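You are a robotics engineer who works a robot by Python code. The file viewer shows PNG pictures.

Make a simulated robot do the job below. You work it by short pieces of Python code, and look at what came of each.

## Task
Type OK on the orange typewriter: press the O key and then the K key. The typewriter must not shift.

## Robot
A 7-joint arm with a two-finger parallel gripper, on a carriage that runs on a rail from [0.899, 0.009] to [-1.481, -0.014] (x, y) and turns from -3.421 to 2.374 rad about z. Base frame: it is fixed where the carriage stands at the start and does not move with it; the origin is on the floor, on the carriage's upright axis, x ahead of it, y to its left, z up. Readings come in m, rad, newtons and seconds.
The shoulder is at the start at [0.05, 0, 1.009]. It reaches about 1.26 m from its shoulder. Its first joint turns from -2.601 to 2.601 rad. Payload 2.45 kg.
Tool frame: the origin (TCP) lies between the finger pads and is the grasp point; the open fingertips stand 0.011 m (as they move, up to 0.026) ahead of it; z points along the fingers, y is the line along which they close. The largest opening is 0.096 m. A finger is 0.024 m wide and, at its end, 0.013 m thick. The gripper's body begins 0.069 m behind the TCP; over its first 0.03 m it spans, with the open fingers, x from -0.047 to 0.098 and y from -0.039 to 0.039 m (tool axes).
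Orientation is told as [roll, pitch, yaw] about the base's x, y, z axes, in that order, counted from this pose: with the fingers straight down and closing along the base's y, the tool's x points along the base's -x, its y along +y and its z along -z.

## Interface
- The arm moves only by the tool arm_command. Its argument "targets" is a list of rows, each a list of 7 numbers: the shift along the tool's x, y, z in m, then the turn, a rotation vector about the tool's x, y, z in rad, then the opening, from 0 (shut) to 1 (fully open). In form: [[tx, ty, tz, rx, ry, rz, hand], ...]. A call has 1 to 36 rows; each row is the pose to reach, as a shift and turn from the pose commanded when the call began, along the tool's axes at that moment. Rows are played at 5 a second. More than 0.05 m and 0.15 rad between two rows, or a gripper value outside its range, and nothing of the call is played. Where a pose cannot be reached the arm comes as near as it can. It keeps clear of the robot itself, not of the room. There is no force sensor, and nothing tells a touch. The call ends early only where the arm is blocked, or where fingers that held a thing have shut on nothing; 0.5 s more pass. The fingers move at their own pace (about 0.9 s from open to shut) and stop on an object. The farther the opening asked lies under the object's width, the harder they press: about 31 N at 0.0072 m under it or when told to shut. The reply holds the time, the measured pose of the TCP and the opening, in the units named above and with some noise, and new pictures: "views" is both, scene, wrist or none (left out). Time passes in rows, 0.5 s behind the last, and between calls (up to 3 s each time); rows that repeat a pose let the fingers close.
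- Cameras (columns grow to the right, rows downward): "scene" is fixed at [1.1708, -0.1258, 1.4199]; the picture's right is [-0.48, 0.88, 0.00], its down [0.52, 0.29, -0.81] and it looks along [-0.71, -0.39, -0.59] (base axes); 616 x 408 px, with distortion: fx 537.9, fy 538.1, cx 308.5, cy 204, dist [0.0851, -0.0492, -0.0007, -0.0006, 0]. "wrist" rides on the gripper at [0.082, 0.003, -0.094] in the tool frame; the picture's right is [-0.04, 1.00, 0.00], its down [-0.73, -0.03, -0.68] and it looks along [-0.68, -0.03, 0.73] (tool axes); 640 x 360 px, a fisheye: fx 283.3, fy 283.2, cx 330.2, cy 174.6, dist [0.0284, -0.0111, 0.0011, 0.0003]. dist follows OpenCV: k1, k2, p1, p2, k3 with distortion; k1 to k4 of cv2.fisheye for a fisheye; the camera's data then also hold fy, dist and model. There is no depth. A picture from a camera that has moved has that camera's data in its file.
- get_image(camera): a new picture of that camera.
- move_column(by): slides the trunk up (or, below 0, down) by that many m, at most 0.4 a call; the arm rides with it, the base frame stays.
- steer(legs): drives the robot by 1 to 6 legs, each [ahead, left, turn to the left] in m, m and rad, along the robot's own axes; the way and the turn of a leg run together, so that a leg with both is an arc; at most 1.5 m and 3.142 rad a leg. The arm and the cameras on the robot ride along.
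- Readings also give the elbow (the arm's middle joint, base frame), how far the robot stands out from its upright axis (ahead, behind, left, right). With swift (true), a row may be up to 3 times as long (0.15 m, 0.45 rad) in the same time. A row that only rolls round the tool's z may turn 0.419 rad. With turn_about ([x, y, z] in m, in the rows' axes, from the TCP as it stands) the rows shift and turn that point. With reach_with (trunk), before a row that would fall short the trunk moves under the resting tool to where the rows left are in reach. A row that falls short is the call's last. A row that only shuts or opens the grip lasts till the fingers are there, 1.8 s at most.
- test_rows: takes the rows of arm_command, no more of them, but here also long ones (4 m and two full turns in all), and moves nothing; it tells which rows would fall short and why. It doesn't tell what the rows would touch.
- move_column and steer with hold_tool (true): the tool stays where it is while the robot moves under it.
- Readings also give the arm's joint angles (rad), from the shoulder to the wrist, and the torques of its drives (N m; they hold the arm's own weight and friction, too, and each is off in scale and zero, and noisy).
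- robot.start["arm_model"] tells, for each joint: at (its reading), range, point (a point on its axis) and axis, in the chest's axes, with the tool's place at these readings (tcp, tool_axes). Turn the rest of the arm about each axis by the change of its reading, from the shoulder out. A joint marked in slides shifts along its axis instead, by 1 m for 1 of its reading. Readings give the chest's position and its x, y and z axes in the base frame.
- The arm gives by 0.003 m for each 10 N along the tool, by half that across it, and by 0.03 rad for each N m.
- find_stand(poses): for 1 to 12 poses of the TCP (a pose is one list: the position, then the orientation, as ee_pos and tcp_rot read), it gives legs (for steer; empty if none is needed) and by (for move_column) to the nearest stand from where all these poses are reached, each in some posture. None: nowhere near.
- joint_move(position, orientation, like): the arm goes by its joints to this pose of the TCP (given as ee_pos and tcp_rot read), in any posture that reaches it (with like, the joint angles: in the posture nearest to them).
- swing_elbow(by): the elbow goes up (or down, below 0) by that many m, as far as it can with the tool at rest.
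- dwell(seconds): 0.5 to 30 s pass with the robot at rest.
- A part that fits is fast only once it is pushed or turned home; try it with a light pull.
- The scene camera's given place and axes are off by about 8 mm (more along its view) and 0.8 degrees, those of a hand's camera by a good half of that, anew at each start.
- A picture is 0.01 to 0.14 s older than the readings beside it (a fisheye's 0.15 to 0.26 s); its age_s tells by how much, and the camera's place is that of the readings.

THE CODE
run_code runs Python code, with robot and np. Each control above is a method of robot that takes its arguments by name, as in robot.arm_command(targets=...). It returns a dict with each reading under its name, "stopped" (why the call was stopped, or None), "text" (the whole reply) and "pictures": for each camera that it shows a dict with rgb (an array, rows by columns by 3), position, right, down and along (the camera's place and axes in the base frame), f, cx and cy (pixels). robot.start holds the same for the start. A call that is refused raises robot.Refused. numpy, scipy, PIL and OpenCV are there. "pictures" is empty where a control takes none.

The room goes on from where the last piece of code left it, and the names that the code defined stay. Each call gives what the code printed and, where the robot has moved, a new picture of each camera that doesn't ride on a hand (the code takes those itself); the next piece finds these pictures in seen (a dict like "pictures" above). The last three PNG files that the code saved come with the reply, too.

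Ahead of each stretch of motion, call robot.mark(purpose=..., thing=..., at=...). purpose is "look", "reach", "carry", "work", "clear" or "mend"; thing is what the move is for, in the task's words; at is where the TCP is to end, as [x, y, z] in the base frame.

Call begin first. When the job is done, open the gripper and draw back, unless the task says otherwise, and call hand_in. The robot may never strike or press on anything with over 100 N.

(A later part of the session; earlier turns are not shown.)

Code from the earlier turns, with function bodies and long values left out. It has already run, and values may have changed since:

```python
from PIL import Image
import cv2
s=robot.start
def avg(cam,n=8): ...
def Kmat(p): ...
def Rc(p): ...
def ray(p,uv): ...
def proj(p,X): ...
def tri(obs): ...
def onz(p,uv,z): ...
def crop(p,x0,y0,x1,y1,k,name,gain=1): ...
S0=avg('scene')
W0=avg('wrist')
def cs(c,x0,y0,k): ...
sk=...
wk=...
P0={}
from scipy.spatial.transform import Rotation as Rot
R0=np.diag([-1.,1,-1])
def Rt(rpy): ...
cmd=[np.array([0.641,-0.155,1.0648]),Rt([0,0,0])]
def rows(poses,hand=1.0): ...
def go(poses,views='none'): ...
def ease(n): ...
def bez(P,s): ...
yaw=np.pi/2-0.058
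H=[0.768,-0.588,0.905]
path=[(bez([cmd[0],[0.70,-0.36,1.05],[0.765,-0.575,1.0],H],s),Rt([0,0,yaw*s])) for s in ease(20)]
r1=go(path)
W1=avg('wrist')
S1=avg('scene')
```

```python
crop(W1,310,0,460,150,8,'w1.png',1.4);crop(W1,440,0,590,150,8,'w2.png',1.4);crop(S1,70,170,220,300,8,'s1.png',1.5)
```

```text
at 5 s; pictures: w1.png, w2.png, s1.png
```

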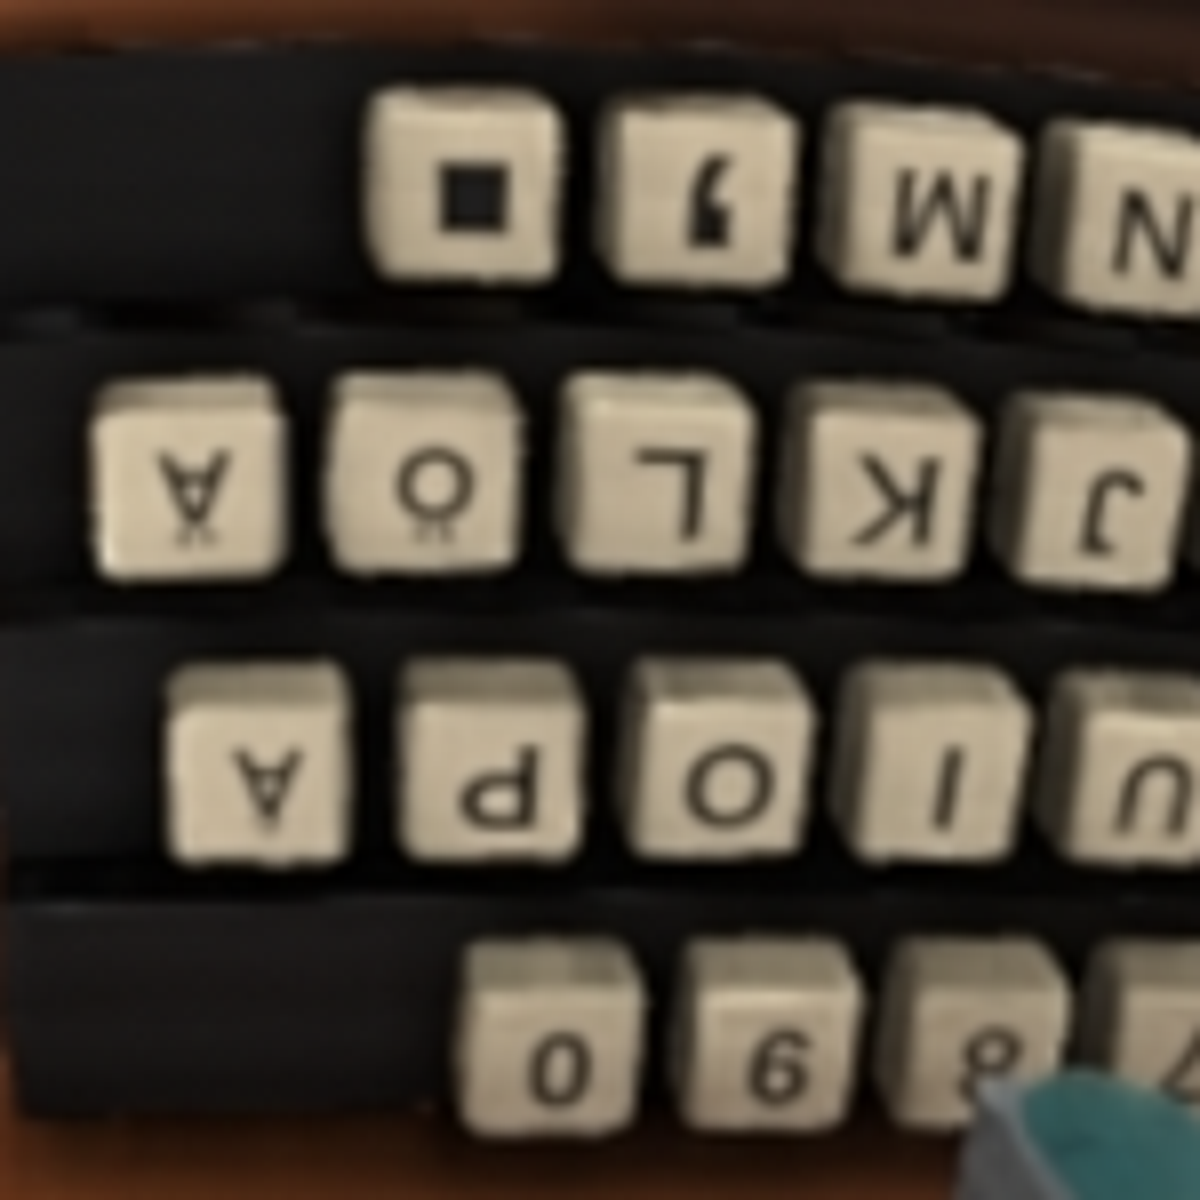

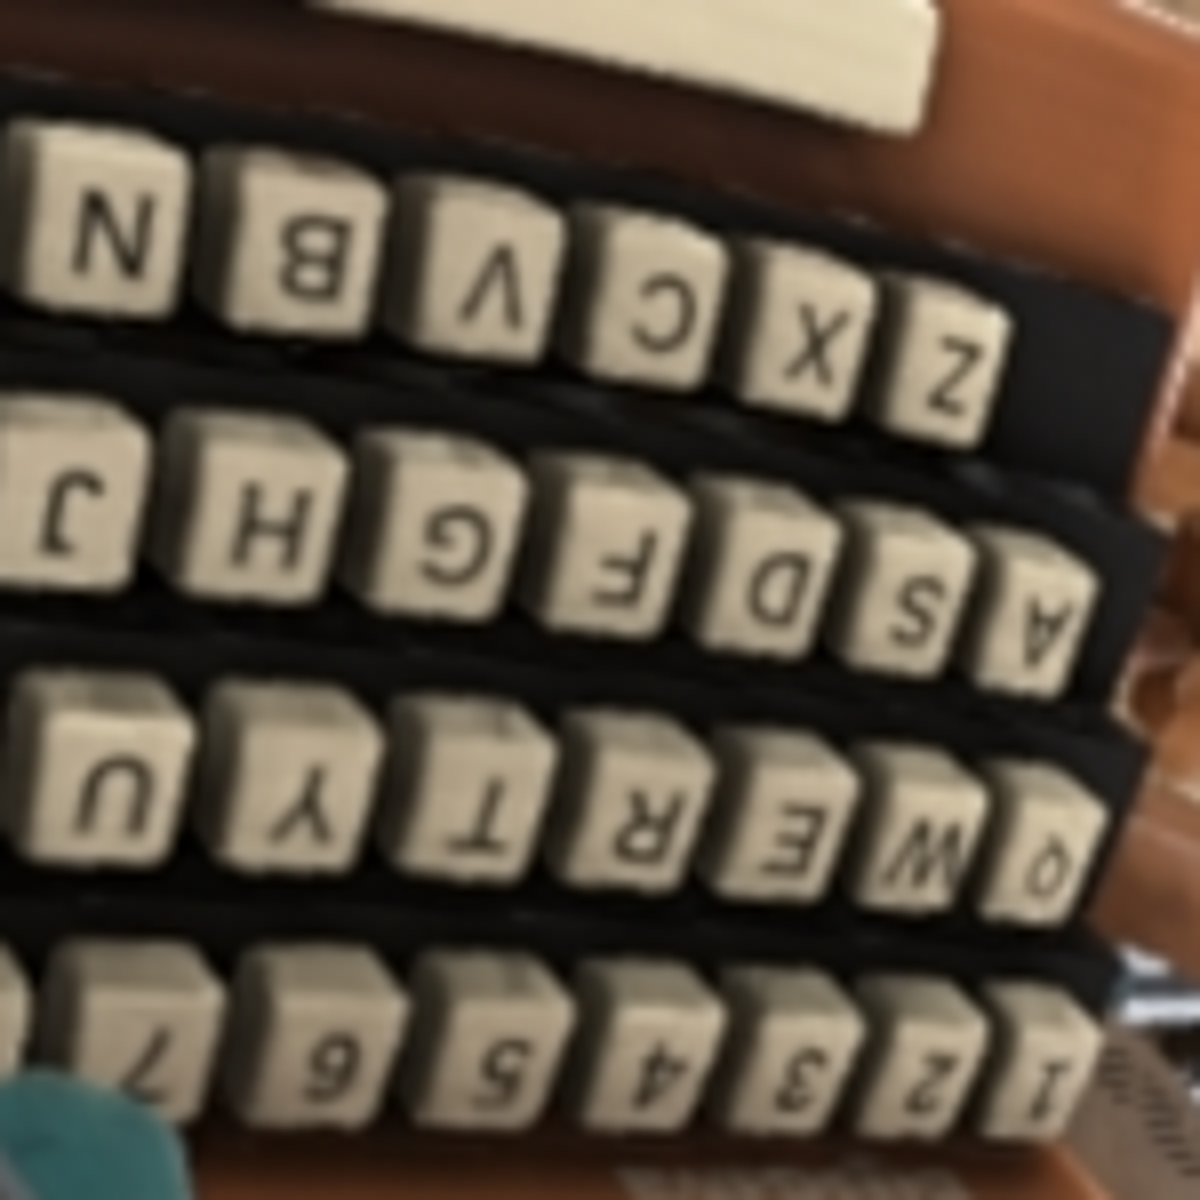

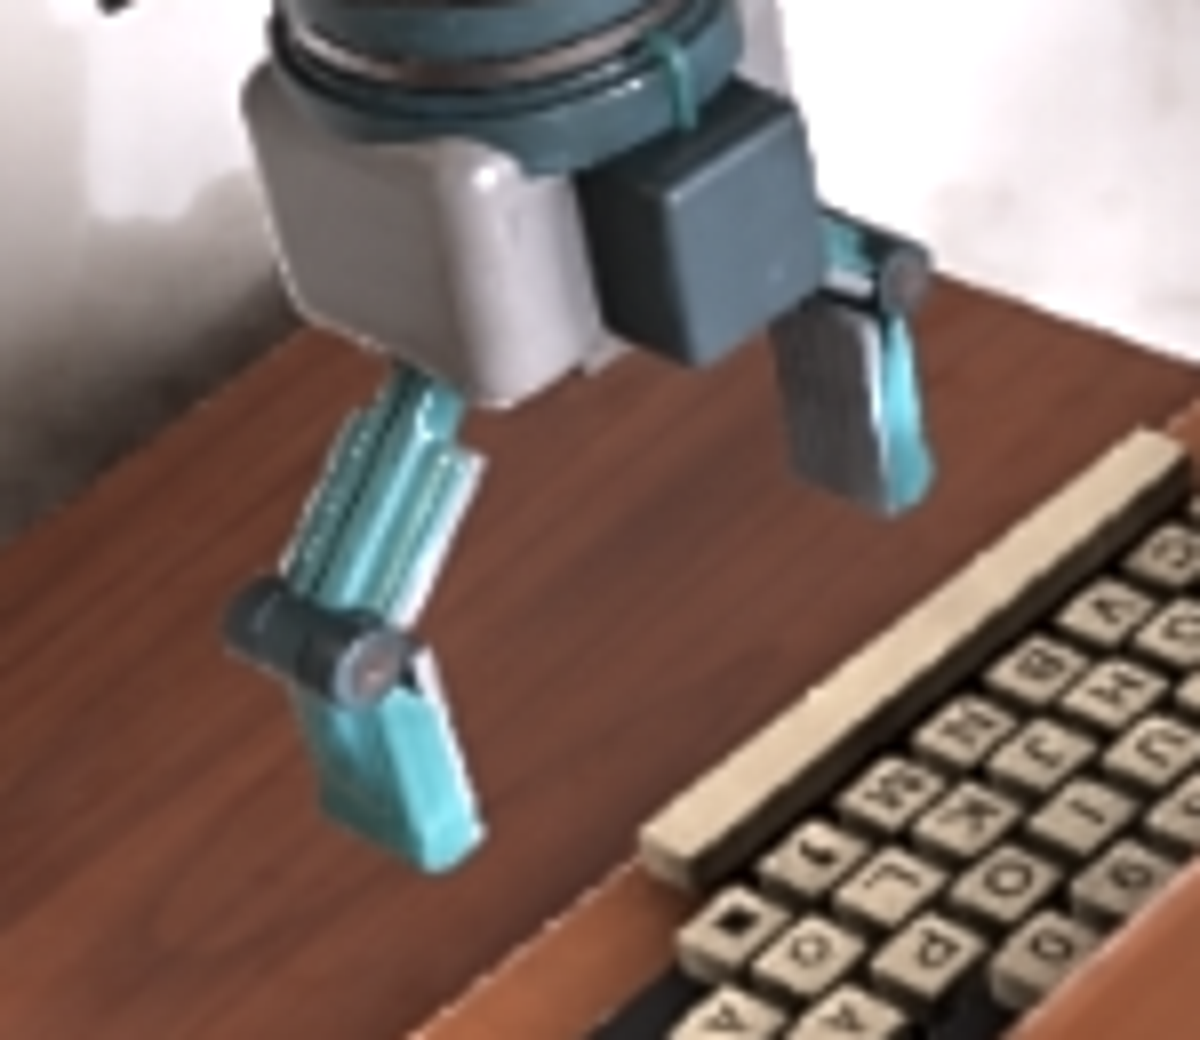

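```python
from scipy.optimize import least_squares
a=dict(dot=(474,198),cm=(709,203),M=(940,216),AE=(195,494),OO=(435,492),L=(671,490),K=(897,498),J=(1111,511),AA=(267,786),P=(501,785),O=(730,785),I=(947,789),n0=(560,1068),n9=(779,1066))
b=dict(N=(113,235),B=(314,258),V=(497,285),C=(665,313),X=(817,343),Z=(952,375),H=(271,526),G=(455,544),F=(624,565),D=(778,587),S=(917,610),A=(1042,633),U=(114,796),Y=(307,803),T=(485,814),R=(650,825),E=(795,838),W=(928,850),Q=(1050,863),n6=(333,1066),n5=(503,1070),n4=(661,1073),n3=(802,1078),n2=(930,1083),n1=(1047,1089))
w1={k:cs(v,310,0,8) for k,v in a.items()};w1.update({k:cs(v,440,0,8) for k,v in b.items()})
s0={k:cs(v,140,205,9) for k,v in sk.items()};w0={k:cs(v,30,0,7) for k,v in wk.items()}
ROWS=['n1 n2 n3 n4 n5 n6 n7 n8 n9 n0'.split(),'Q W E R T Y U I O P AA'.split(),'A S D F G H J K L OO AE'.split(),'Z X C V B N M cm dot'.split()]
IDX={k:(i,j) for i,r in enumerate(ROWS) for j,k in enumerate(r)}
def keypos(g,k):
    i,j=IDX[k];u=np.array([np.cos(g[3]),np.sin(g[3]),0]);v=np.array([-u[1],u[0],0])
    off=[g[7],0,g[8],g[9]][i]
    return g[:3]+u*((j-8)*g[4]+off)+v*(1-i)*g[5]+np.array([0,0,(1-i)*g[6]])
# nominal camera in tool
def tp(r): return np.array(r['ee_pos']),Rt(r['tcp_rot'])
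for Wp,r in((W0,s),(W1,r1)):
    p,R=tp(r);print(R.T@(Wp['position']-p),(R.T@Rc(Wp)).T.round(4))
cp=np.mean([tp(r)[1].T@(Wp['position']-tp(r)[0]) for Wp,r in((W0,s),(W1,r1))],0)
cR=Rot.from_matrix([tp(r)[1].T@Rc(Wp) for Wp,r in((W0,s),(W1,r1))]).mean().as_matrix()
def toolof(Wp): R=Rc(Wp)@cR.T; return Wp['position']-R@cp,R
def mk(p,pos,R): q=dict(p);q['position']=pos;q['right'],q['down'],q['along']=R.T;return q
fw={(1,'tn'):cs((232,108),400,120,7),(1,'tf'):cs((168,385),400,120,7),(1,'un'):cs((484,630),400,120,7),(1,'uf'):cs((365,888),400,120,7),(1,'kn'):cs((725,652),400,120,7),
(-1,'tn'):cs((678,172),120,120,7),(-1,'tf'):cs((768,425),120,120,7),(-1,'un'):cs((418,688),120,120,7),(-1,'uf'):cs((590,935),120,120,7),(-1,'kn'):cs((205,725),120,120,7)}
fs=[{(-1,'kf'):cs((138,334),440,110,7),(1,'kf'):cs((1008,560),440,110,7),(-1,'tf'):cs((175,600),440,110,7),(1,'tf'):cs((818,792),440,110,7)},
{(1,'tn'):cs((792,472),70,170,8),(1,'tf'):cs((888,513),70,170,8),(1,'kf'):cs((905,279),70,170,8),(-1,'kf'):cs((370,668),70,170,8),(-1,'tf'):cs((485,838),70,170,8)}]
def fpt(f,key):
    sg,n=key;sx=1 if n[1]=='n' else -1
    return np.array({'t':[sx*f[0],sg*f[1],f[2]],'u':[sx*f[0],sg*f[1],f[3]],'k':[sx*f[4],sg*f[5],f[6]]}[n[0]])
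views=[(W0,w0,0.7),(W1,w1,0.3)]
f0=np.array([.012,.048,.011,-.027,.014,.06,-.033]);fsig=np.array([.001,.0004,.0007,.01,.004,.01,.01])
def unpack(x):
    g=x[:10];Sx=mk(S0,S0['position']+x[10:13],Rot.from_rotvec(x[13:16]).as_matrix()@Rc(S0))
    c=cp+x[16:19];Rr=Rot.from_rotvec(x[19:22]).as_matrix()@cR;f=x[22:29]
    T=[]
    for i,(Wp,_,_) in enumerate(views):
        p,R=toolof(Wp);d=x[29+6*i:35+6*i];T.append((p+d[:3],Rot.from_rotvec(d[3:]).as_matrix()@R))
    return g,Sx,c,Rr,f,T
def res(x,show=False):
    g,Sx,c,Rr,f,T=unpack(x);o=[]
    def add(n,e,sg):
        o.append(e.ravel()/sg)
        if show:print(n,'rms',np.sqrt((e**2).mean()).round(2),'max',np.abs(e).max().round(2))
    add('scene',proj(Sx,[keypos(g,k) for k in s0])-np.array(list(s0.values())),0.5)
    for i,(Wp,ob,sg) in enumerate(views):
        p,R=T[i];add('w%d'%i,proj(mk(Wp,p+R@c,R@Rr),[keypos(g,k) for k in ob])-np.array(list(ob.values())),sg)
        if i<len(fs) and fs[i]: add('fs%d'%i,proj(Sx,[p+R@fpt(f,k) for k in fs[i]])-np.array(list(fs[i].values())),0.6)
    add('fw',proj(mk(W0,c,Rr),[fpt(f,k) for k in fw])-np.array(list(fw.values())),0.8)
    o+=[x[10:13]/.008,x[13:16]/.012,x[16:19]/.004,x[19:22]/.007,(f-f0)/fsig]
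    for i in range(len(views)): d=x[29+6*i:35+6*i];o+=[d[:3]/.0005,d[3:]/.002]
    return np.concatenate(o)
def fit():
    x0=np.r_[.714,-.578,.808,-.058,.023,.026,.01,-.011,.005,.023,np.zeros(12),f0,np.zeros(6*len(views))]
    so=least_squares(res,x0,x_scale=.01);res(so.x,True);sd=np.sqrt(np.diag(np.linalg.inv(so.jac.T@so.jac)))
    np.set_printoptions(suppress=True,precision=4,linewidth=150)
    print('g',so.x[:10],'\nsd',sd[:10],'\nscene',so.x[10:16],'\nwrist',so.x[16:22],'\nf',so.x[22:29],'\nposes',so.x[29:]);return so.x
X=fit();g,Sx,c,Rr,f,T=unpack(X);print(keypos(g,'O'),keypos(g,'K'));print(T[-1][0],Rot.from_matrix(T[-1][1]@R0).as_euler('xyz'))
```

```text
[ 0.0834      0.0046932  -0.09319535] [[-0.0399  0.9992  0.0015]
 [-0.7335 -0.0283 -0.6791]
 [-0.6785 -0.0282  0.7341]]
[ 0.08086015  0.00423205 -0.09245165] [[-3.860e-02  9.993e-01 -5.000e-04]
 [-7.334e-01 -2.870e-02 -6.792e-01]
 [-6.787e-01 -2.580e-02  7.339e-01]]
scene rms 0.17 max 0.61
w0 rms 0.24 max 0.57
fs0 rms 0.54 max 1.17
w1 rms 0.14 max 0.42
fs1 rms 0.36 max 0.74
fw rms 0.86 max 1.84
g [ 0.7125 -0.5644  0.7985 -0.0641  0.0225  0.0264  0.01   -0.0059  0.0059  0.024 ] 
sd [0.0005 0.0006 0.001  0.0026 0.0001 0.0001 0.0001 0.0002 0.0001 0.0002] 
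scene [-0.0014 -0.0038 -0.0119  0.021  -0.0003 -0.0094] 
wrist [-0.0025  0.0007  0.0042 -0.0077  0.0125  0.0002] 
f [ 0.0114  0.0486  0.0108 -0.0324  0.012   0.061  -0.0357] 
poses [ 0.0001  0.0001 -0.      0.0006 -0.0006  0.0008 -0.0001 -0.      0.0001 -0.0005 -0.0004  0.0005]
[ 0.7125 -0.5644  0.7985] [ 0.6943 -0.5897  0.7885]
[ 0.7683 -0.5871  0.9055] [-0.0014 -0.0026  1.5092]
at 5 s; pictures: none, as the robot has not moved
```

```python
Wx=mk(W1,T[1][0]+T[1][1]@c,T[1][1]@Rr)
u=np.array([np.cos(g[3]),np.sin(g[3]),0]);v=np.array([-u[1],u[0],0]);ez=np.array([0,0,1.])
def rel(P,k): d=np.array(P).reshape(-1,3)-keypos(g,k);return np.c_[d@u,d@v,d[:,2]]
print('O cap corners',rel(onz(Wx,[cs(q,310,0,8) for q in[(650,705),(815,705),(803,857),(643,857)]],g[2]),'O'))
print('K cap corners',rel(onz(Wx,[cs(q,310,0,8) for q in[(818,412),(981,420),(966,582),(810,575)]],g[2]-g[6]),'K'))
def overlay(p,box,k,polys,name,gain=1.5,gamma=1):
    x0,y0,x1,y1=box
    im=np.array(Image.fromarray(np.clip(255*(p['rgb'][y0:y1,x0:x1]/255*gain)**gamma,0,255).astype(np.uint8)).resize(((x1-x0)*k,(y1-y0)*k),Image.BICUBIC))
    for P,col in polys:
        q=(proj(p,P)-[x0,y0]+.5)*k-.5;cv2.polylines(im,[np.round(q).astype(np.int32)],True,col,1,cv2.LINE_AA)
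    Image.fromarray(im).save(name)
def sq(P,a,b): return [P+u*a*i+v*b*j for i,j in((1,1),(1,-1),(-1,-1),(-1,1))]
overlay(Sx,(125,275,205,345),14,[(sq(keypos(g,k)-ez*d,.0083,.0083),col) for k in('AE','AA') for d,col in((0,(0,255,0)),(.008,(255,0,0)))],'s.png',2,.55)
overlay(Wx,(295,0,415,150),7,[(sq(keypos(g,k)-ez*d,.0083,.0083),col) for k in('AE','AA','n0') for d,col in((0,(0,255,0)),(.008,(255,0,0)))],'w.png',2,.55)
```

```text
O cap corners [[ 0.0085 -0.0084  0.    ]
 [-0.0076 -0.0086  0.    ]
 [-0.0084  0.0081  0.    ]
 [ 0.008   0.0081  0.    ]]
K cap corners [[ 0.0088 -0.0086  0.    ]
 [-0.0075 -0.0086  0.    ]
 [-0.0082  0.0084  0.    ]
 [ 0.0079  0.0083  0.    ]]
at 5 s; pictures: s.png, w.png
```

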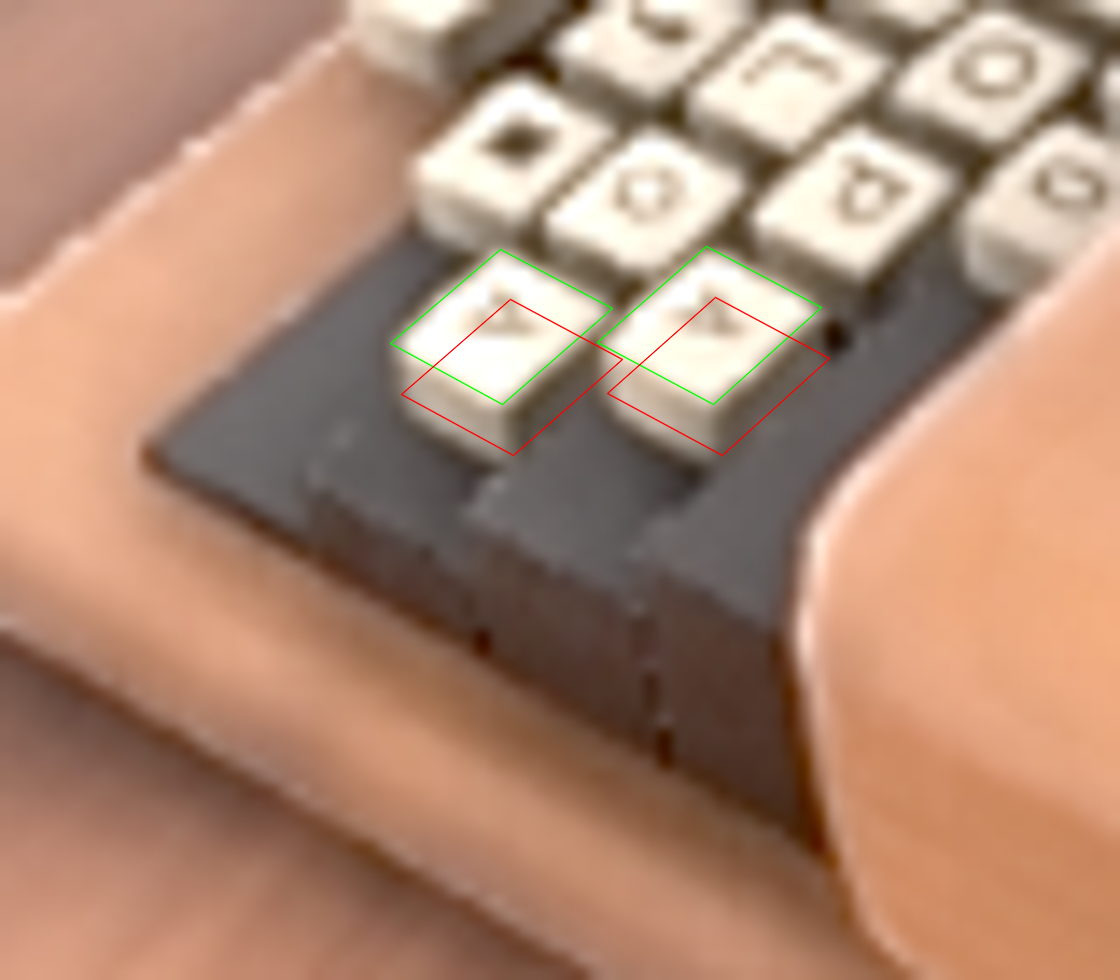

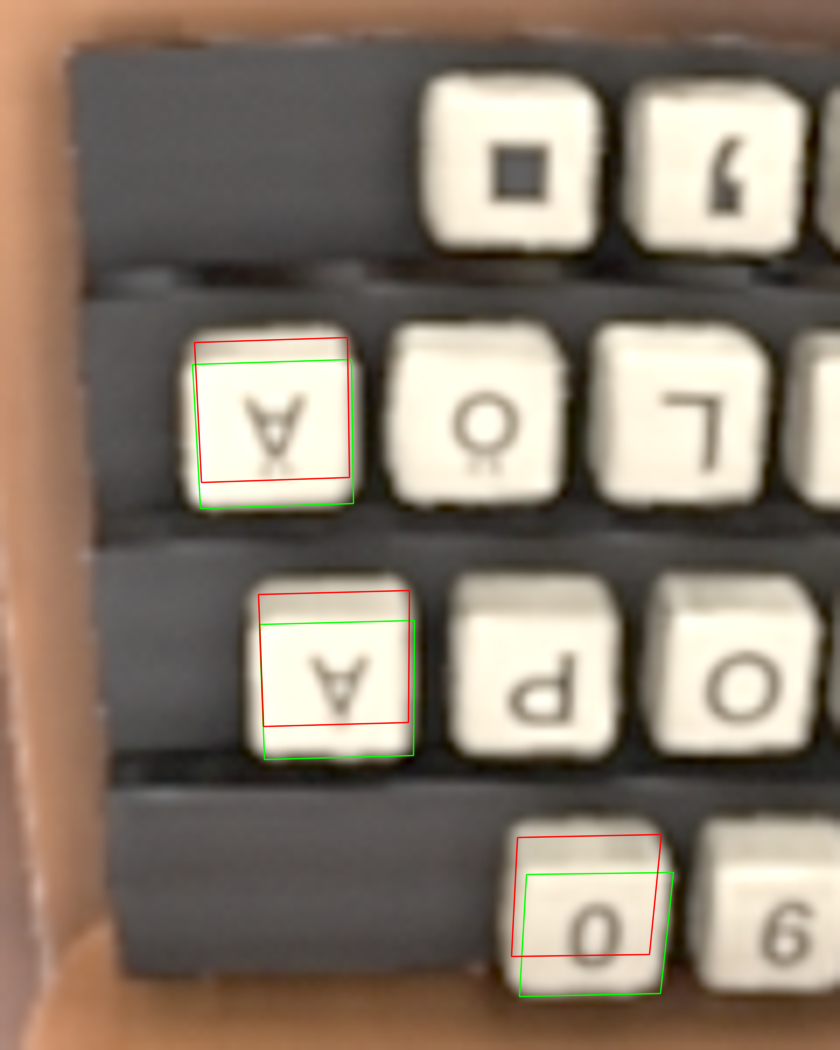

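```python
for n,k,a_,b_ in[('step3','dot',(143,447),(70,50)),('step2','AE',(305,480),(82,298)),('step1','AA',(468,512),(94,550)),('step0','n0',(640,548),(110,790))]:
    P,e=tri([(Sx,cs(a_,125,275,14)),(Wx,cs(b_,295,0,7))]);print(n,P,rel(P,k),e)
W0x=mk(W0,T[0][0]+T[0][1]@c,T[0][1]@Rr)
print(tri([(Sx,cs((729,402),0,0,2)),(W0x,cs((465,33),30,0,7)),(Wx,cs((1073,638),0,0,2))]))
am=s['arm_model']
def fk(r):
    q=np.array(r['joint angles'])-am['at'];M=np.eye(4)
    for i in range(7):
        A=np.eye(4);ax=np.array(am['axis'][i]);pt=np.array(am['point'][i])
        if am['slides'][i]:A[:3,3]=ax*q[i]
        else: A[:3,:3]=Rot.from_rotvec(ax*q[i]).as_matrix();A[:3,3]=pt-A[:3,:3]@pt
        M=M@A
    return M[:3,:3]@am['tcp']+M[:3,3]+r['chest position']
print(fk(r1))
```

```text
step3 [ 0.7795 -0.6342  0.7649] [[ 0.0473 -0.0126 -0.0137]] [array([-0.3,  0.1]), array([0.5, 0.3])]
step2 [ 0.781  -0.6076  0.7751] [[ 0.0201 -0.0123 -0.0134]] [array([-0.3,  0.1]), array([0.5, 0.3])]
step1 [ 0.7827 -0.5813  0.7858] [[ 0.0261 -0.0124 -0.0127]] [array([-0.2,  0.1]), array([0.4, 0.2])]
step0 [ 0.7839 -0.5554  0.7953] [[ 0.0541 -0.0129 -0.0131]] [array([-0.2,  0.1]), array([0.4, 0.2])]
(array([ 0.5502, -0.3571,  0.9264]), [array([-0.1, -0.9]), array([0.8, 0. ]), array([-0.4, -0.3])])
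[ 0.7664 -0.588   0.9054]
at 5 s; pictures: none, as the robot has not moved
```

```python
yaw=np.pi/2+g[3];Rk=Rt([0,0,yaw])
def tcp_for(k,h,bias=.0035): return keypos(g,k)-v*bias+ez*h-Rk@np.array([0,.0545,.011])
A=tcp_for('O',.013);print(A)
p0=cmd[0].copy();y0=np.pi/2-0.058
path=[(bez([p0,A+ez*.04,A],t),Rt([0,0,y0+(yaw-y0)*t])) for t in ease(8)]
robot.mark(purpose='reach',thing='O key of the orange typewriter',at=A.tolist())
r2=go(path)
W2=avg('wrist');S2=avg('scene')
def wcam(Wp): p,R=toolof(Wp);return mk(Wp,p+R@c,R@Rr)
print(toolof(W2)[0],fk(r2))
crop(W2,320,30,520,200,6,'w1.png',1.5)
overlay(wcam(W2),(0,0,640,360),2,[(sq(keypos(g,k),.0083,.0083),(0,255,0)) for k in('O','K','P','L','AA','H')],'w.png',1.4)
crop(S2,120,220,240,350,8,'s1.png',1.6)
```

```text
[ 0.7667 -0.5714  0.8225]
time: 6.7
ee_pos: [0.7683, -0.5698, 0.821]
tcp_rot: [-0.002, -0.003, 1.508]
opening: 0.096
joint angles: [0.672, 1.602, 0.229, 0.229, 0.003, -1.604, -2.18]
joint torques: [-2.01, 31.13, -0.98, -0.12, -0.32, 0.03, -0.04]
elbow: [0.69, -0.5081, 1.0361]
joints allow a turn about the tool's z of: [5.061, -0.698]
trunk travel left (down, up): [-0.514, 0.196]
robot x, y, heading: [0.0, -0.0029, 0.001]
stands out: [1.11, 1.692, 0.249, 0.679]
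chest position: [-0.0003, 0.0001, 1.01]
chest axes: [[1.0, 0.0, 0.0], [0.0, 1.0, 0.0], [0.0, 0.0, 1.0]]
[ 0.7676 -0.5687  0.8233] [ 0.7677 -0.5702  0.822 ]
at 7 s; pictures: scene, w1.png, w.png, s1.png
```

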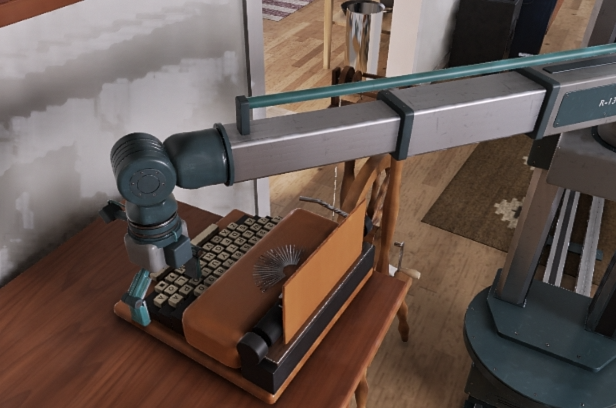

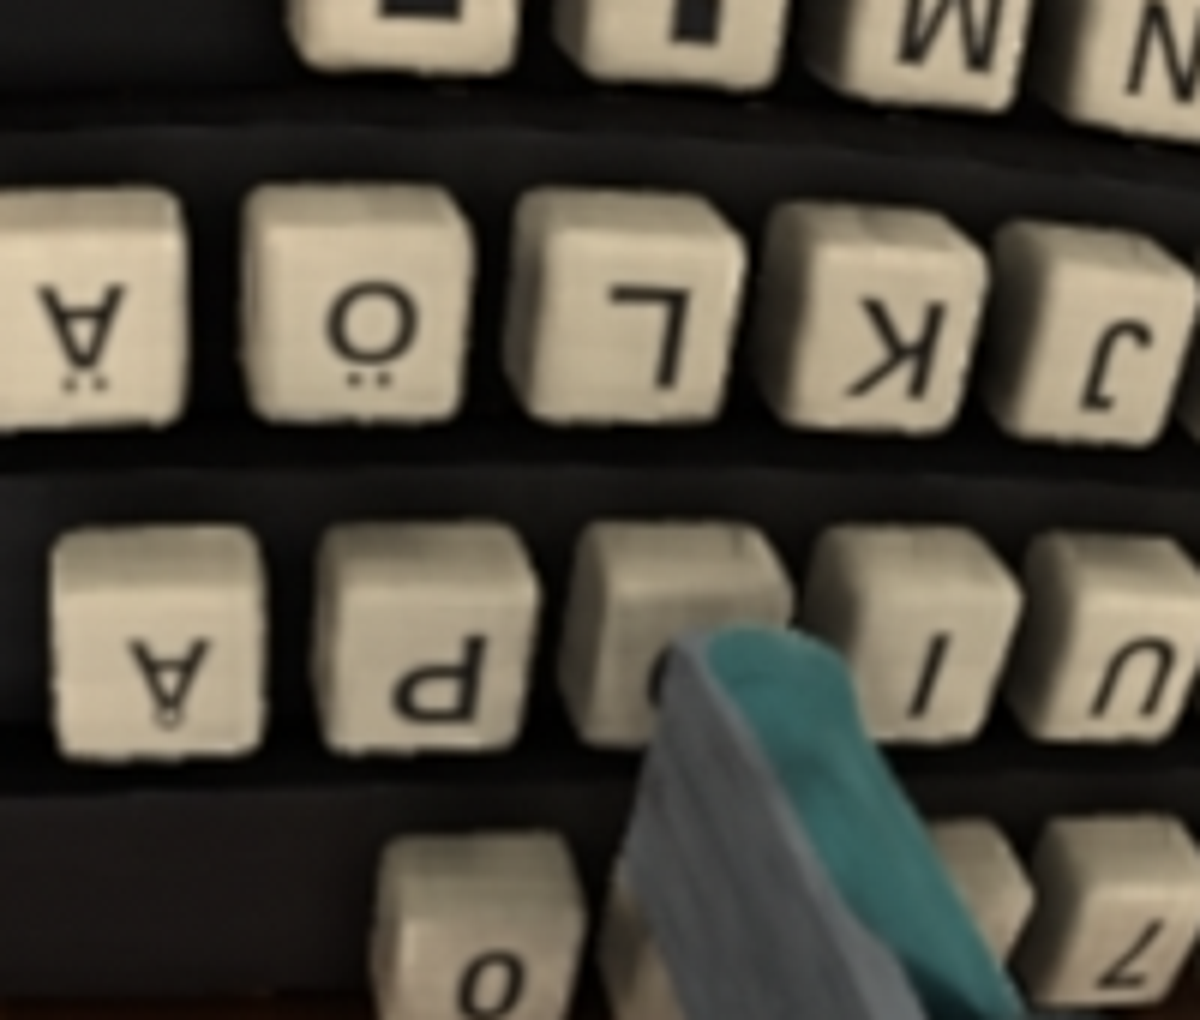

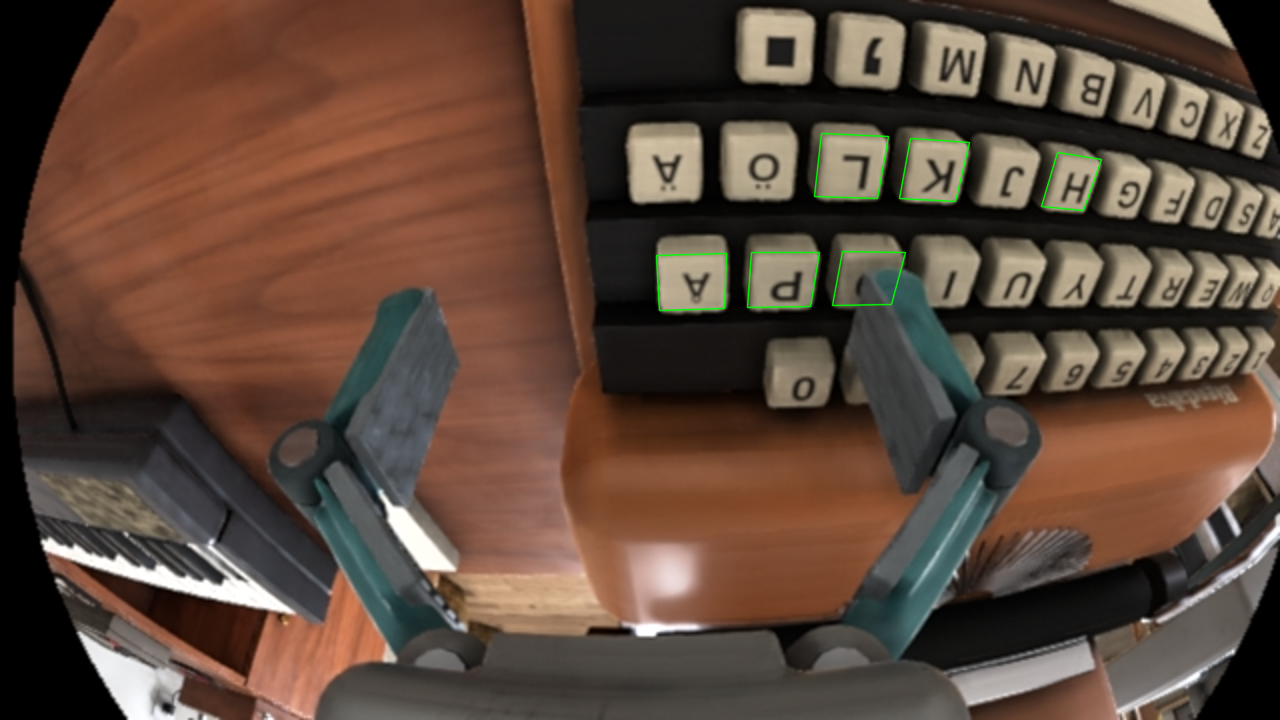

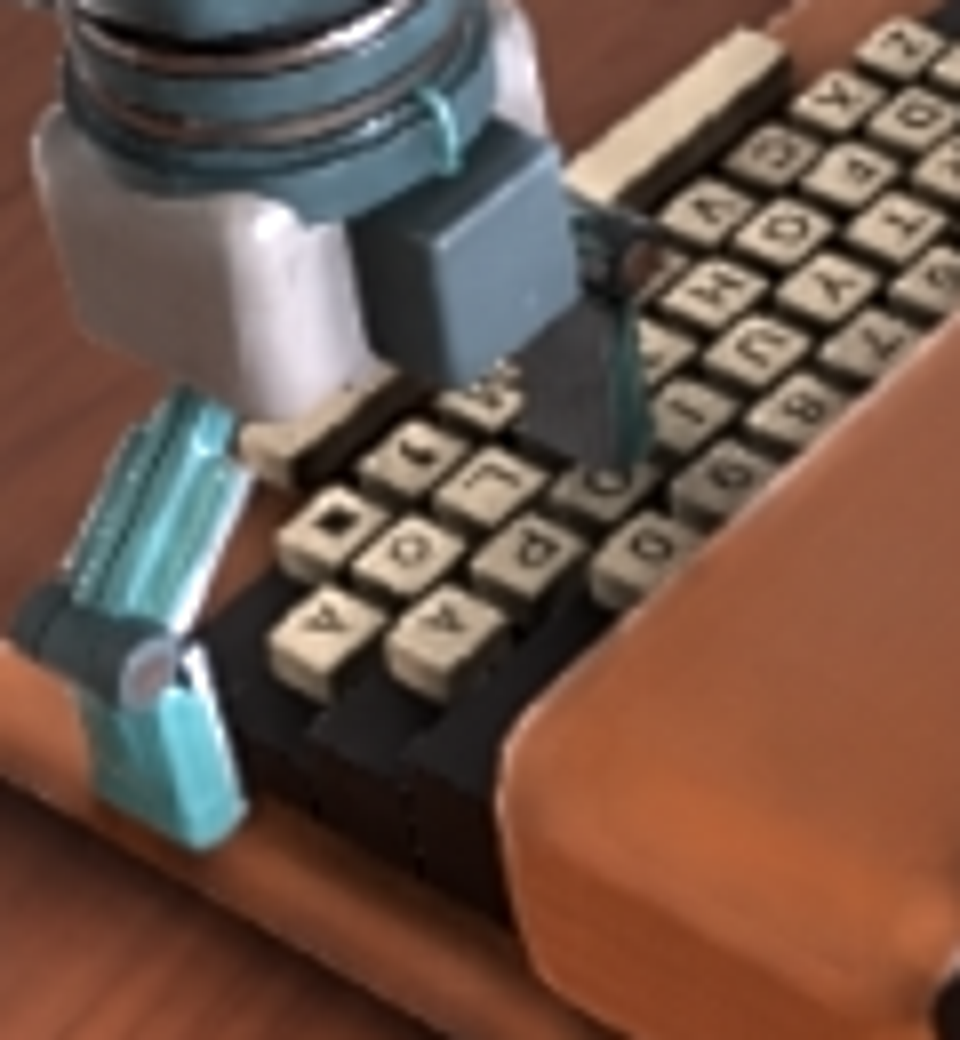

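```python
a=dict(AE=(83,340),OO=(371,335),L=(646,338),K=(896,349),J=(1115,367),AA=(168,684),P=(439,679),I=(928,677),U=(1134,678),n0=(492,984),n7=(1128,953))
w2={k:cs(q,320,30,6) for k,q in a.items()}
w2.update({k:cs(q,0,0,2) for k,q in dict(dot=(781,52),M=(957,66),N=(1031,77),B=(1094,90),C=(1191,116),X=(1227,128),H=(1075,188),G=(1129,196),D=(1214,212),n6=(1076,371),n5=(1123,367),n3=(1196,361)).items()})
views.append((W2,w2,0.3));fs.append({(-1,'kf'):cs((149,674),120,220,8),(-1,'tf'):cs((247,815),120,220,8)})
X=fit();g,Sx,c,Rr,f,T=unpack(X)
u=np.array([np.cos(g[3]),np.sin(g[3]),0]);v=np.array([-u[1],u[0],0])
p,R=T[2];print(p,cmd[0])
print('tip box rel O',rel([p+R@np.array([i*.012,y,.011]) for i in(1,-1) for y in(.048,.061)],'O'))
print('other tip rel AA',rel([p+R@np.array([0,-.048,.011])],'AA'))
```

```text
scene rms 0.2 max 0.55
w0 rms 0.25 max 0.52
fs0 rms 0.57 max 1.21
w1 rms 0.2 max 0.42
fs1 rms 0.35 max 0.64
w2 rms 0.58 max 1.71
fs2 rms 0.53 max 0.87
fw rms 0.91 max 1.97
g [ 0.7123 -0.5638  0.7996 -0.0664  0.0225  0.0264  0.0096 -0.0062  0.0061  0.0242] 
sd [0.0004 0.0005 0.0009 0.0023 0.0001 0.0001 0.0001 0.0001 0.0001 0.0001] 
scene [-0.0014 -0.0047 -0.0124  0.0204 -0.     -0.0116] 
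wrist [-0.0021  0.0008  0.0046 -0.0079  0.0078  0.0011] 
f [ 0.0114  0.0486  0.0108 -0.0323  0.0124  0.0609 -0.0358] 
poses [ 0.0001  0.     -0.0001 -0.0005  0.0008  0.0003 -0.0005  0.0004  0.0005 -0.0017  0.0004 -0.0005  0.0005 -0.0004 -0.0004  0.0035  0.0009  0.0013]
[ 0.7681 -0.5691  0.8229] [ 0.7667 -0.5714  0.8225]
tip box rel O [[ 0.0081 -0.0138  0.0123]
 [-0.0049 -0.0139  0.0123]
 [ 0.008   0.0102  0.0124]
 [-0.005   0.0101  0.0125]]
other tip rel AA [[ 0.0592 -0.0013  0.0123]]
at 7 s; pictures: none, as the robot has not moved
```

```python
p0=cmd[0].copy();B=p0+np.array([-.0013,-.0017,-.018])
path=[(bez([p0,[B[0],B[1],p0[2]-.005],[B[0],B[1],p0[2]-.012],B],t),Rk) for t in ease(5)]
robot.mark(purpose='work',thing='O key of the orange typewriter',at=B.tolist())
r3=go(path)
W3=avg('wrist');S3=avg('scene')
print(B,toolof(W3)[0],fk(r3))
crop(W3,340,50,540,220,6,'w1.png',1.7)
crop(W3,0,0,640,360,2,'w.png',1.4)
crop(S3,120,190,380,380,5,'s1.png',1.6)
```

```text
time: 8.1
ee_pos: [0.7648, -0.5732, 0.8053]
tcp_rot: [0.003, -0.002, 1.508]
opening: 0.096
joint angles: [0.675, 1.585, 0.229, 0.229, 0.002, -1.587, -2.183]
joint torques: [-3.01, 29.22, -0.71, -0.28, -0.3, 0.12, -0.05]
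elbow: [0.69, -0.5127, 1.0196]
joints allow a turn about the tool's z of: [5.061, -0.698]
trunk travel left (down, up): [-0.514, 0.196]
robot x, y, heading: [0.0, -0.0029, 0.001]
stands out: [1.11, 1.692, 0.249, 0.681]
chest position: [-0.0004, 0.0002, 1.0101]
chest axes: [[1.0, 0.0, 0.0002], [0.0, 1.0, -0.0001], [-0.0002, 0.0001, 1.0]]
[ 0.7654 -0.5731  0.8045] [ 0.7658 -0.5716  0.8074] [ 0.7661 -0.5726  0.8065]
at 8 s; pictures: scene, w1.png, w.png, s1.png
```

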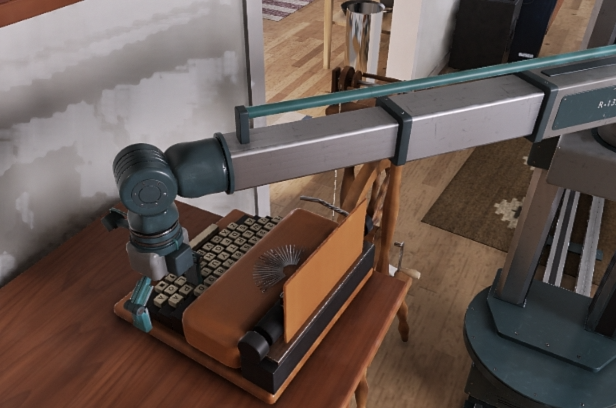

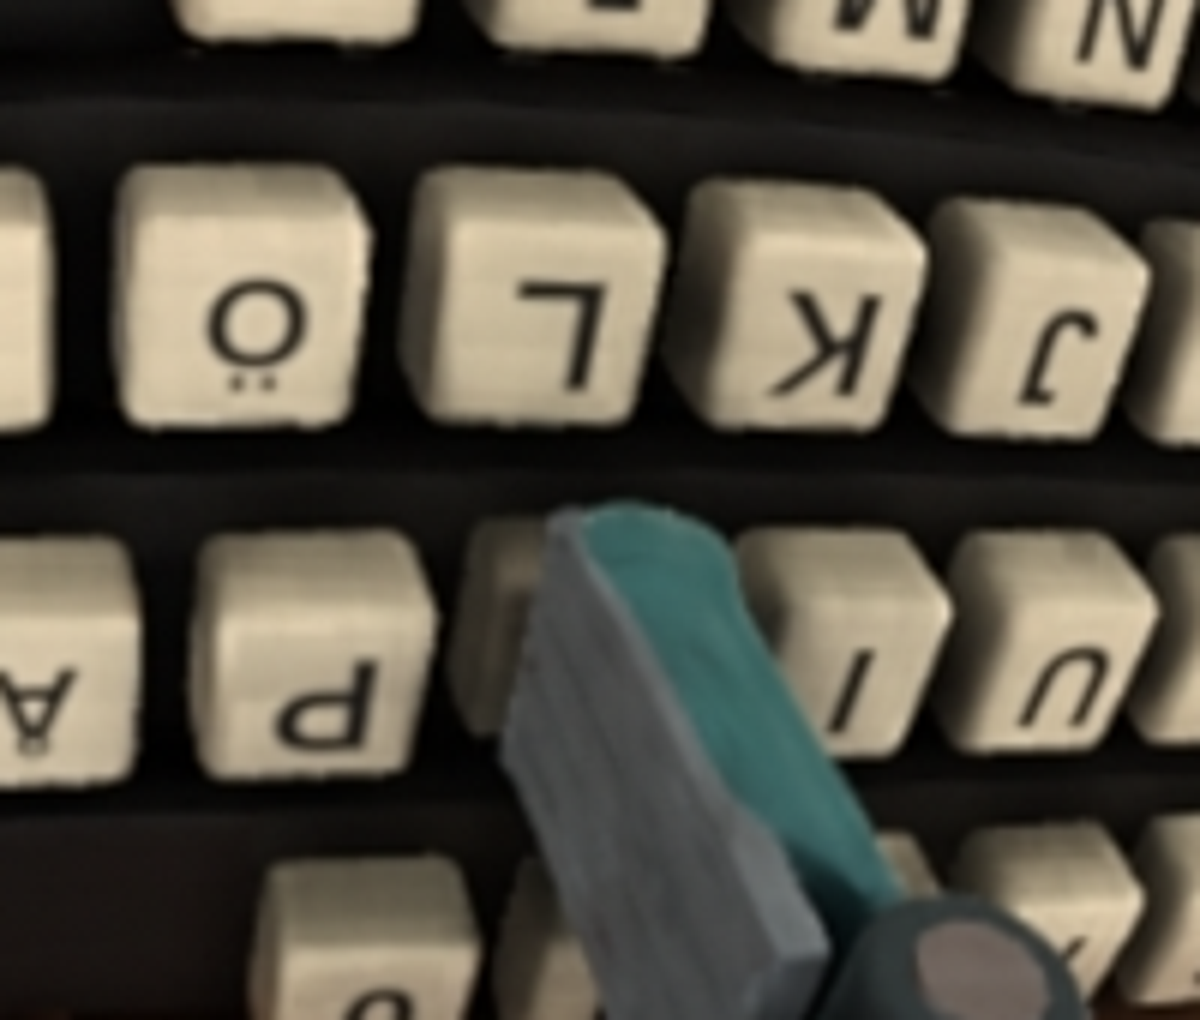

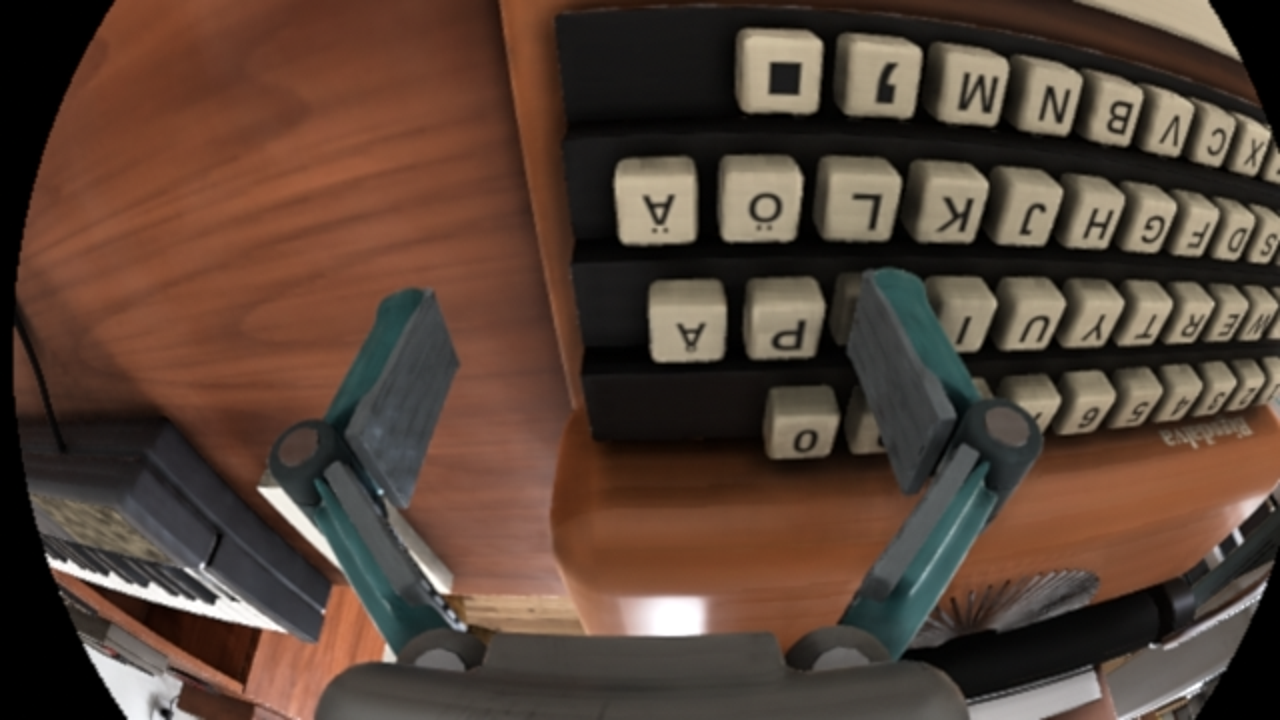

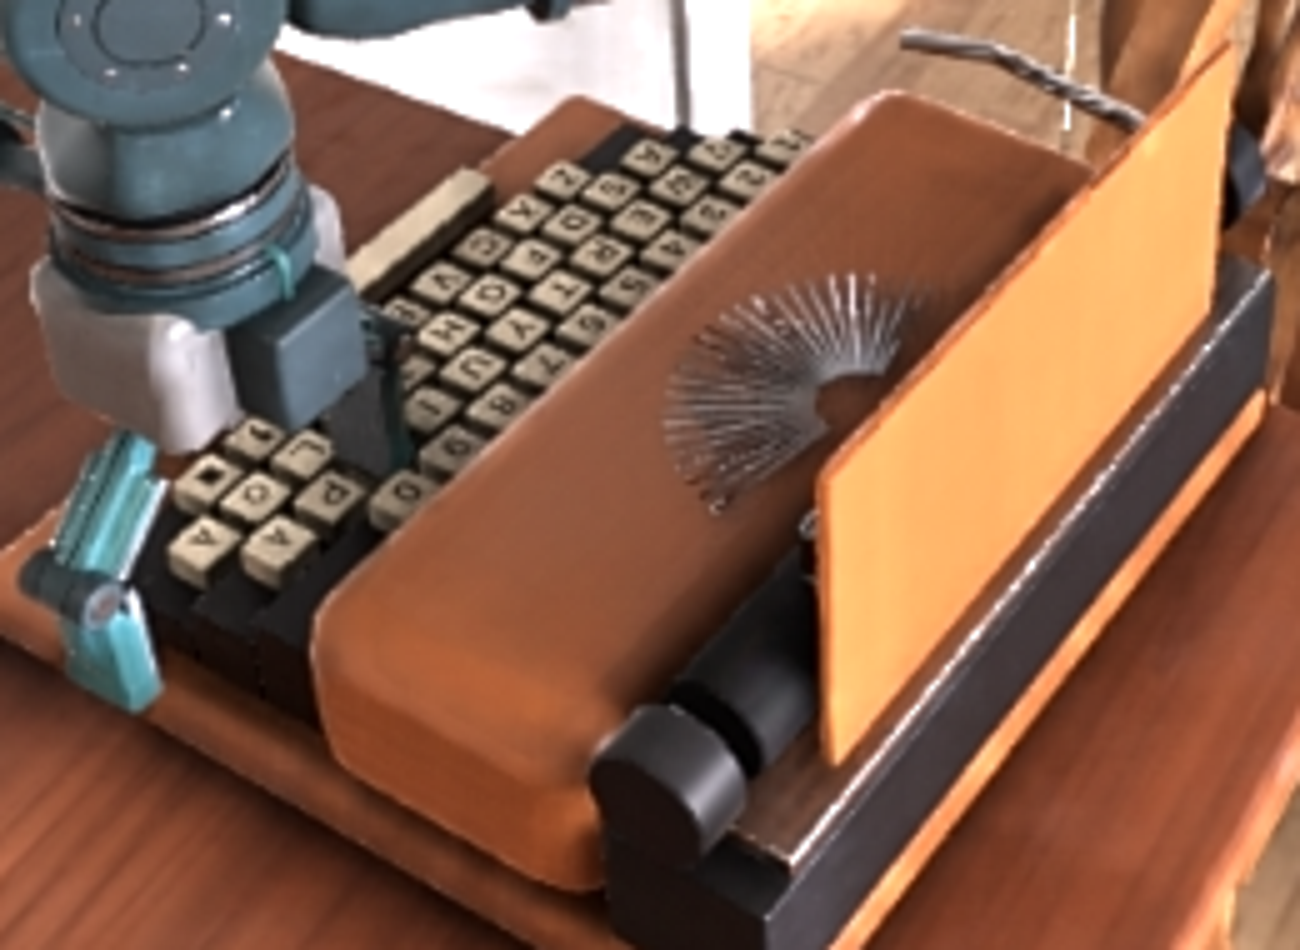

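```python
def pnp(Wp,ob):
    q=wcam(Wp)
    def cam(x): return mk(Wp,q['position']+x[:3],Rot.from_rotvec(x[3:]).as_matrix()@Rc(q))
    so=least_squares(lambda x:np.r_[(proj(cam(x),[keypos(g,k) for k in ob])-np.array(list(ob.values()))).ravel()/.4,x[:3]/.002,x[3:]/.004],np.zeros(6),x_scale=.01)
    C=cam(so.x);R=Rc(C)@Rr.T;print('pnp',so.x,np.abs(so.fun[:-6]).max()*.4);return C,C['position']-R@c,R
w3={k:cs(q,340,50,6) for k,q in dict(OO=(256,335),L=(556,337),K=(825,344),J=(1055,358),P=(327,705),I=(852,690),U=(1066,687)).items()}
w3.update({k:cs(q,0,0,2) for k,q in dict(dot=(785,78),AE=(659,213),AA=(691,336),n0=(805,440),M=(977,93),H=(1099,223)).items()})
C3,p3,R3=pnp(W3,w3);print(p3,'tip',rel([p3+R3@np.array([i*.012,y,.011]) for i in(1,-1) for y in(.048,.061)],'O'))
crop(W3,365,125,505,190,10,'a.png',2.2)
overlay(C3,(365,125,505,190),10,[(sq(keypos(g,k)-ez*d,w_,w_),col) for k in('P','O','I') for d,w_,col in((0,.0083,(0,255,0)),(.009,.009,(255,0,0)))],'b.png',1.6,.5)
```

```text
pnp [ 0.0002  0.0009  0.0001 -0.0032 -0.0009  0.002 ] 0.6682594099648895
[ 0.7659 -0.571   0.8073] tip [[ 0.0061 -0.0159 -0.0032]
 [-0.0069 -0.016  -0.0032]
 [ 0.006   0.0081 -0.0033]
 [-0.007   0.008  -0.0032]]
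at 8 s; pictures: a.png, b.png
```

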